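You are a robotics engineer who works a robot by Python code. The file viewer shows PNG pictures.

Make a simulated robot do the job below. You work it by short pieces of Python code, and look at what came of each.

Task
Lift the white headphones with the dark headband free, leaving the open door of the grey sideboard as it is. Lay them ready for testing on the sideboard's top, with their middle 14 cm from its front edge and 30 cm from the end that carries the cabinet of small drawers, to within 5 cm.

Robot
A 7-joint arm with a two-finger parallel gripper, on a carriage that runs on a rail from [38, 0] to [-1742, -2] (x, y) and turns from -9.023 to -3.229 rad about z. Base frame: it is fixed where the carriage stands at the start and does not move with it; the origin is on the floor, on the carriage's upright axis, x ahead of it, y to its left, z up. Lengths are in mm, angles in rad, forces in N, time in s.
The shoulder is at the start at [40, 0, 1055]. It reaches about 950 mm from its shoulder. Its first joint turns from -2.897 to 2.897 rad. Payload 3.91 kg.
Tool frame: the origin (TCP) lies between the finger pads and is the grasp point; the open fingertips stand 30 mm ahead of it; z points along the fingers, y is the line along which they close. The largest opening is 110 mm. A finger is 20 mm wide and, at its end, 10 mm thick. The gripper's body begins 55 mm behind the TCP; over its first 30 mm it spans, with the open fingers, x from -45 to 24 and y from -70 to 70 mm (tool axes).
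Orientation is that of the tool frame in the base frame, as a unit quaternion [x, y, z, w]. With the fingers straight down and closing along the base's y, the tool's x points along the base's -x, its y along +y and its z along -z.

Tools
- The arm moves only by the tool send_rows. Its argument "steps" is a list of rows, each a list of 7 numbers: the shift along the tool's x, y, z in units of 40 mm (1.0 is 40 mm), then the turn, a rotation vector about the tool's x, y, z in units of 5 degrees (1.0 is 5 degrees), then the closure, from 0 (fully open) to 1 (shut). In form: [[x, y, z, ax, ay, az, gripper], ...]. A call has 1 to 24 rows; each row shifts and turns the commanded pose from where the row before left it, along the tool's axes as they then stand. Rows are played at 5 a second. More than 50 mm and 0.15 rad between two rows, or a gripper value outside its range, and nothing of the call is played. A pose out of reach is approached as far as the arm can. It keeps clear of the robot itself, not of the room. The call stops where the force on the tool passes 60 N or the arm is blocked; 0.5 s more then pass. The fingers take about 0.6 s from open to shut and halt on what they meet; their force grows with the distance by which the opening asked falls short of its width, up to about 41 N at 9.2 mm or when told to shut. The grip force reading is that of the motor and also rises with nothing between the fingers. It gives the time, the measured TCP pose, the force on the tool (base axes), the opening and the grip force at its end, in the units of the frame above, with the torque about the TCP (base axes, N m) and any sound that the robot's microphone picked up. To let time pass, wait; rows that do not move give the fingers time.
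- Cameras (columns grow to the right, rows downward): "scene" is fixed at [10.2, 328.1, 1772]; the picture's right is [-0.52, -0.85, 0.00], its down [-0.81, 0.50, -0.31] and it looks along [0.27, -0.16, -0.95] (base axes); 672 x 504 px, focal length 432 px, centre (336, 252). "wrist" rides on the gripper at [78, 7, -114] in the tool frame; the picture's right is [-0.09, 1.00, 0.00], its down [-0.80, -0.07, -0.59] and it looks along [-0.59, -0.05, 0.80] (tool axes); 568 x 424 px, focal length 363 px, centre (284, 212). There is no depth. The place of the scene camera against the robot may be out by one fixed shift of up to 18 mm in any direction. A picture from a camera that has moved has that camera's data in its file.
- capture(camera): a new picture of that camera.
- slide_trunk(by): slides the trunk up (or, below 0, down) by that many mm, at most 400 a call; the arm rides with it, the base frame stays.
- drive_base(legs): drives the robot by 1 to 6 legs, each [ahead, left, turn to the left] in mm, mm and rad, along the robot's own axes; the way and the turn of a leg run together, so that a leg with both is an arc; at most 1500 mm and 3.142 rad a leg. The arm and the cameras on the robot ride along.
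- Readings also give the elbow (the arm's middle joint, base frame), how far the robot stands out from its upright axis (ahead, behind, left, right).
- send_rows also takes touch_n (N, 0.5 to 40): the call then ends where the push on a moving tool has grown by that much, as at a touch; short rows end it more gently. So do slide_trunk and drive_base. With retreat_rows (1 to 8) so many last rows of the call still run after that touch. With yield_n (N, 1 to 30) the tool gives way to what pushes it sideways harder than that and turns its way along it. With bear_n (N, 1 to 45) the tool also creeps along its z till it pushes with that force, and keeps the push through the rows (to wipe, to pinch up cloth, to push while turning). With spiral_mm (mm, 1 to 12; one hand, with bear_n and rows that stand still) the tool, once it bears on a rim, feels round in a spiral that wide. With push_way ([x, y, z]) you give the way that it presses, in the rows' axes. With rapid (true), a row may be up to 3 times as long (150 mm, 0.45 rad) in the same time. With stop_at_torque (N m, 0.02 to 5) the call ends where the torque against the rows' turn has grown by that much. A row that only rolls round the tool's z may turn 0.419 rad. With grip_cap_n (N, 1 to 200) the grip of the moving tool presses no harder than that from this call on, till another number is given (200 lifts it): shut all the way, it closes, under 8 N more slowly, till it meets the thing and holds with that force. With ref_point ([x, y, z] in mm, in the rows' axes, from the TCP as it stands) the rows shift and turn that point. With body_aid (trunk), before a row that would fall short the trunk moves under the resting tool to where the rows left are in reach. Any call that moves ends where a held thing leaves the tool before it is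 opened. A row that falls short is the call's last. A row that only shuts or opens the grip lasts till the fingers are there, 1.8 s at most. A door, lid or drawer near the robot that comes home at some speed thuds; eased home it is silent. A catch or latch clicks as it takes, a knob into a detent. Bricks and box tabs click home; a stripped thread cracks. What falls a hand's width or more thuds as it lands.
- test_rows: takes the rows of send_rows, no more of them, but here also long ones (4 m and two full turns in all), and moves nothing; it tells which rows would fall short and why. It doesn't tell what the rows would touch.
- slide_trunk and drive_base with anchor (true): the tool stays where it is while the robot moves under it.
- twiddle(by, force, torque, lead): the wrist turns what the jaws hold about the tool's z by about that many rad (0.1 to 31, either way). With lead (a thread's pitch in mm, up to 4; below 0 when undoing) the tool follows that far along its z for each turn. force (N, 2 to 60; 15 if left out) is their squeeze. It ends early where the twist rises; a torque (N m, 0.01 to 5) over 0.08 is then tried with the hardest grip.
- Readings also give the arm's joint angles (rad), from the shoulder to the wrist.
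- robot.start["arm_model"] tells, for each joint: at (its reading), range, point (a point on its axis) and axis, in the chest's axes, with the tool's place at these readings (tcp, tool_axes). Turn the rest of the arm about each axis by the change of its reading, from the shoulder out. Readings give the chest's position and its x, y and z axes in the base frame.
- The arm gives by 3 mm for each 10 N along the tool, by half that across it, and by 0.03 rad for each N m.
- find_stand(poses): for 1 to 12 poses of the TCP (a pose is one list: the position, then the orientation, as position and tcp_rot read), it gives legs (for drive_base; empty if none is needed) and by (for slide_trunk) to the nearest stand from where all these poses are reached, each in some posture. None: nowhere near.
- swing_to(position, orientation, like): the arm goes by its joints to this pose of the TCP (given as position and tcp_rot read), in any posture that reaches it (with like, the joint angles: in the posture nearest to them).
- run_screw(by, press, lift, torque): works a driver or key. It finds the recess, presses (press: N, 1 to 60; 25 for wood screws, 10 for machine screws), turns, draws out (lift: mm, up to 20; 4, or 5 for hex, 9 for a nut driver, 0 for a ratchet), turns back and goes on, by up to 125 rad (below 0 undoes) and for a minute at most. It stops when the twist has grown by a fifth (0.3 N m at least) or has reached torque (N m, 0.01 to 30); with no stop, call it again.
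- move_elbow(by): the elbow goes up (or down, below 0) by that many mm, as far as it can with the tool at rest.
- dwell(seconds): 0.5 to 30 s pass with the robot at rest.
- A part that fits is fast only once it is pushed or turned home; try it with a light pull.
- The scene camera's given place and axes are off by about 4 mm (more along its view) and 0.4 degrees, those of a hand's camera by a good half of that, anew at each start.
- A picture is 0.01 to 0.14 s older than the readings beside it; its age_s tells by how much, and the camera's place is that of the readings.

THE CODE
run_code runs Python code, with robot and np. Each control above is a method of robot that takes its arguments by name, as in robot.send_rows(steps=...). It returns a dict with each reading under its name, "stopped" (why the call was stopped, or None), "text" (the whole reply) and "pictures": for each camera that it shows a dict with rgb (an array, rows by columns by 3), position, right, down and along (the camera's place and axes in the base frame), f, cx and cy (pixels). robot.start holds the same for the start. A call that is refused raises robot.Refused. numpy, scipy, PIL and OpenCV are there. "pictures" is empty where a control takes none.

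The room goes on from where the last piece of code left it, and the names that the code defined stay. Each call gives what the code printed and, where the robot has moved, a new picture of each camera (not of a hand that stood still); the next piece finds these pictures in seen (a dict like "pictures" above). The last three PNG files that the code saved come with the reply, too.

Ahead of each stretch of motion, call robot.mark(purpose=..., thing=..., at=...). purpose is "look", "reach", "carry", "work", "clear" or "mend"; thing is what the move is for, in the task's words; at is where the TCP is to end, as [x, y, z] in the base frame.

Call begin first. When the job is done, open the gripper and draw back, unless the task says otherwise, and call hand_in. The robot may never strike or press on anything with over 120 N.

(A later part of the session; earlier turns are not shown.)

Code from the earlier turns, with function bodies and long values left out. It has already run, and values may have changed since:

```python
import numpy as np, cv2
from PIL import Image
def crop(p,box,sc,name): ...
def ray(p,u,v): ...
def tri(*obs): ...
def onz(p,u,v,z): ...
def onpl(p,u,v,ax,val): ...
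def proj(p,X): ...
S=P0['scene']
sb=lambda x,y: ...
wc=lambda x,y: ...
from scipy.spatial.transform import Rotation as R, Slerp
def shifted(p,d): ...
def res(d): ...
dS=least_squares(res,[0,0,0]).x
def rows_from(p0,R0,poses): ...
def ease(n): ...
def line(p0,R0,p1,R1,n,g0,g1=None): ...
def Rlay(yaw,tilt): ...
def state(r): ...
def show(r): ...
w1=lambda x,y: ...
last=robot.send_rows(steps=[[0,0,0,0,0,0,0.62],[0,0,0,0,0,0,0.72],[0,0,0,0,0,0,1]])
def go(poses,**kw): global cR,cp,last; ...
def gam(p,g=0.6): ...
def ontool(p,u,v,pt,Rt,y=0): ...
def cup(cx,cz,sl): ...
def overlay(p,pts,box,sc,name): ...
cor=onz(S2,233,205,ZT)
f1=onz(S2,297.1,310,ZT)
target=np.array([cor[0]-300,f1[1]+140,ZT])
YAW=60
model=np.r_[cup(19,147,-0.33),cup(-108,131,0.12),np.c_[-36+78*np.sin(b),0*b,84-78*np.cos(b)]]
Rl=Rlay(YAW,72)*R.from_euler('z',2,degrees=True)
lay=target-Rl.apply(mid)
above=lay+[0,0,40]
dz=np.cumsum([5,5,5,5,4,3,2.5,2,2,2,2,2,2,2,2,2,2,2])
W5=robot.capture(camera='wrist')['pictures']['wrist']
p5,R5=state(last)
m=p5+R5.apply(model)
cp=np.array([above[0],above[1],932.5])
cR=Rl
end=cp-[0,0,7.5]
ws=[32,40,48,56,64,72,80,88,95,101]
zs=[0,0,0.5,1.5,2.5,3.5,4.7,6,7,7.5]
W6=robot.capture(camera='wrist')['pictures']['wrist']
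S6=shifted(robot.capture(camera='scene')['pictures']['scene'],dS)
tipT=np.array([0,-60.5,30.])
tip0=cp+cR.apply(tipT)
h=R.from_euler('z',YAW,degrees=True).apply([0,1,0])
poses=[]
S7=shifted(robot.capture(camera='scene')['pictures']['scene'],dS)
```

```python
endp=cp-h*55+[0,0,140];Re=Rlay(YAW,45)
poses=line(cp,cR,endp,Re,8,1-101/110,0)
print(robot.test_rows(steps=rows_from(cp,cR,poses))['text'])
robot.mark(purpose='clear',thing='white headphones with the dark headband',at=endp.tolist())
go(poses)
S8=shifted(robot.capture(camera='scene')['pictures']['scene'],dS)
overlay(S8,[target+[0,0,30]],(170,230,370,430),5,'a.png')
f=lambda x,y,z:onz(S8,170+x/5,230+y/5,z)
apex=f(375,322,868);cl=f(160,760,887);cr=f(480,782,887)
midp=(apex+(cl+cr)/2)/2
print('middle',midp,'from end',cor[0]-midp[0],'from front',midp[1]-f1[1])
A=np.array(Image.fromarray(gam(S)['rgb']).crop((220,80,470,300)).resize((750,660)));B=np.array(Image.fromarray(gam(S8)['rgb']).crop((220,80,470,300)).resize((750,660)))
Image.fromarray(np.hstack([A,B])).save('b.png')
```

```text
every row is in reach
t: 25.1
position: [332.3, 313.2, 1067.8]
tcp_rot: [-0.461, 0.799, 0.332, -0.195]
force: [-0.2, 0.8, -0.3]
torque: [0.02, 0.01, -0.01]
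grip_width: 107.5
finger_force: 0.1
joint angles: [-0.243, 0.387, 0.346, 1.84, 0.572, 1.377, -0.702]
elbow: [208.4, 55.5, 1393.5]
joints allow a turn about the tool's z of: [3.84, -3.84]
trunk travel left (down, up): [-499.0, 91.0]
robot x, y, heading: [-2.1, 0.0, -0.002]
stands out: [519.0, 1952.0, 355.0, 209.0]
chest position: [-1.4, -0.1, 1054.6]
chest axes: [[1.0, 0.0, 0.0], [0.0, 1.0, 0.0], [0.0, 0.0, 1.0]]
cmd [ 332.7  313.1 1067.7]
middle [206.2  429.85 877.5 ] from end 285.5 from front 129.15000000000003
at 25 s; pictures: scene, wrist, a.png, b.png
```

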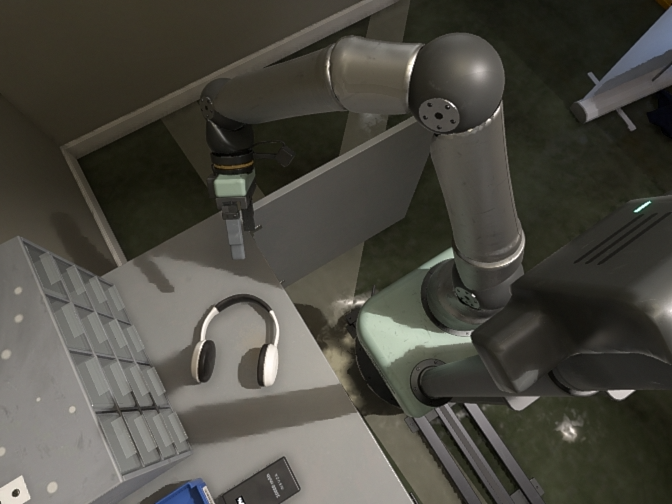

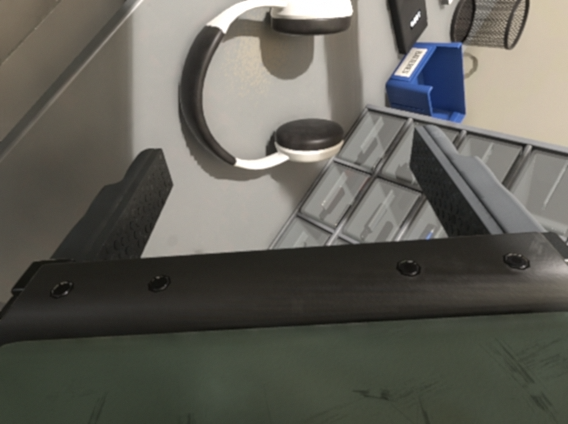

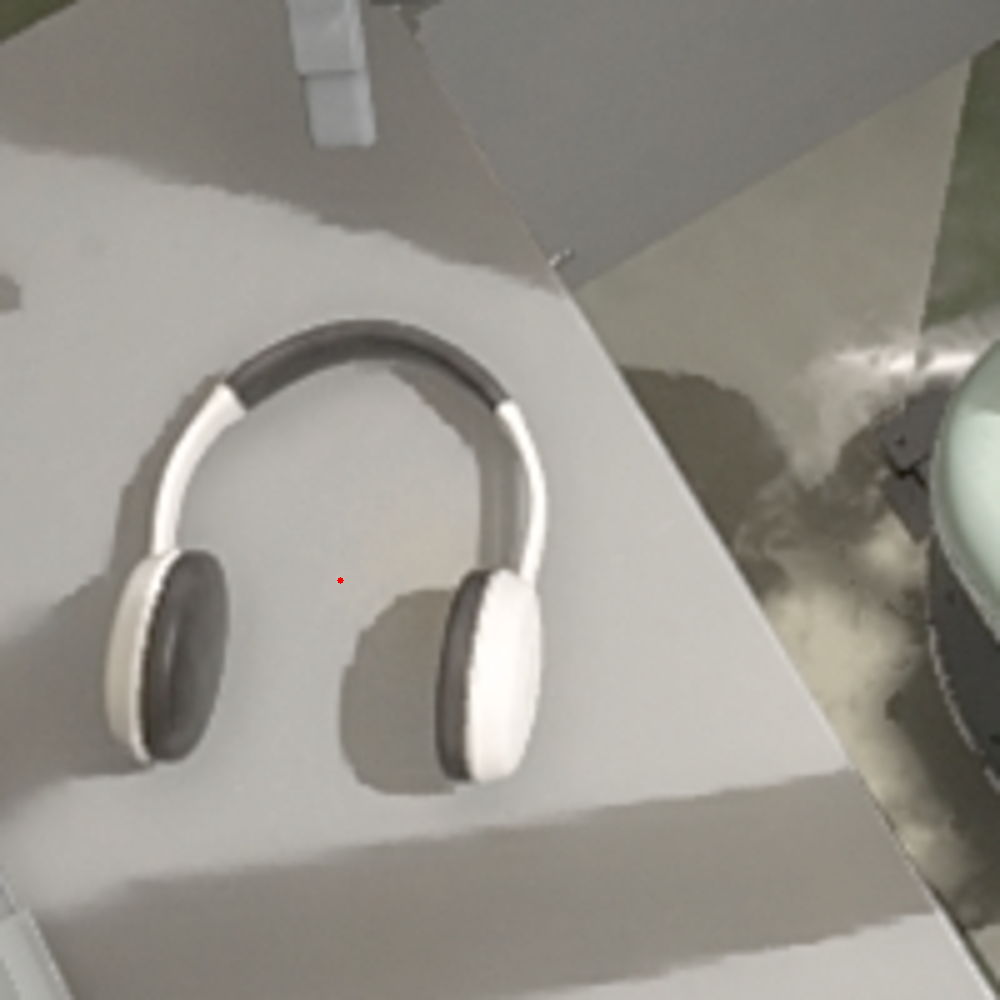

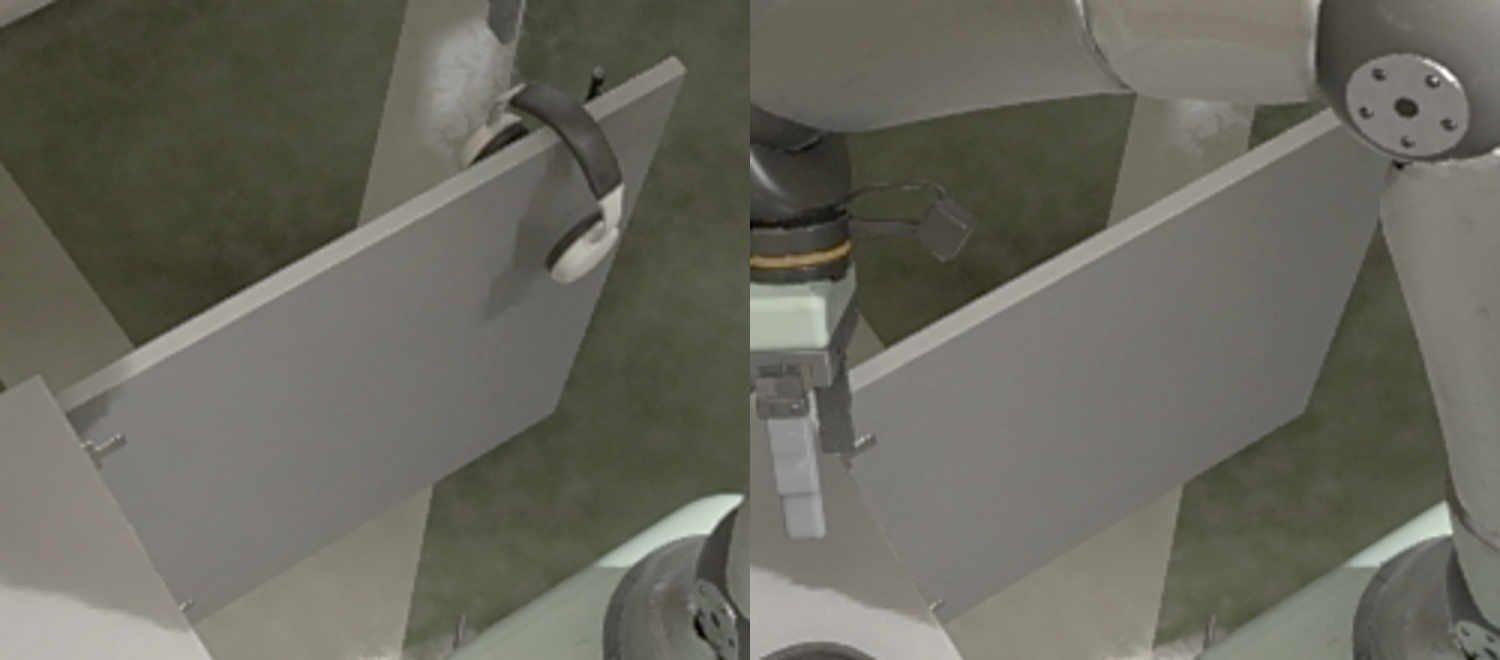

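Request:
hand_in()

```text
Handed in.
```

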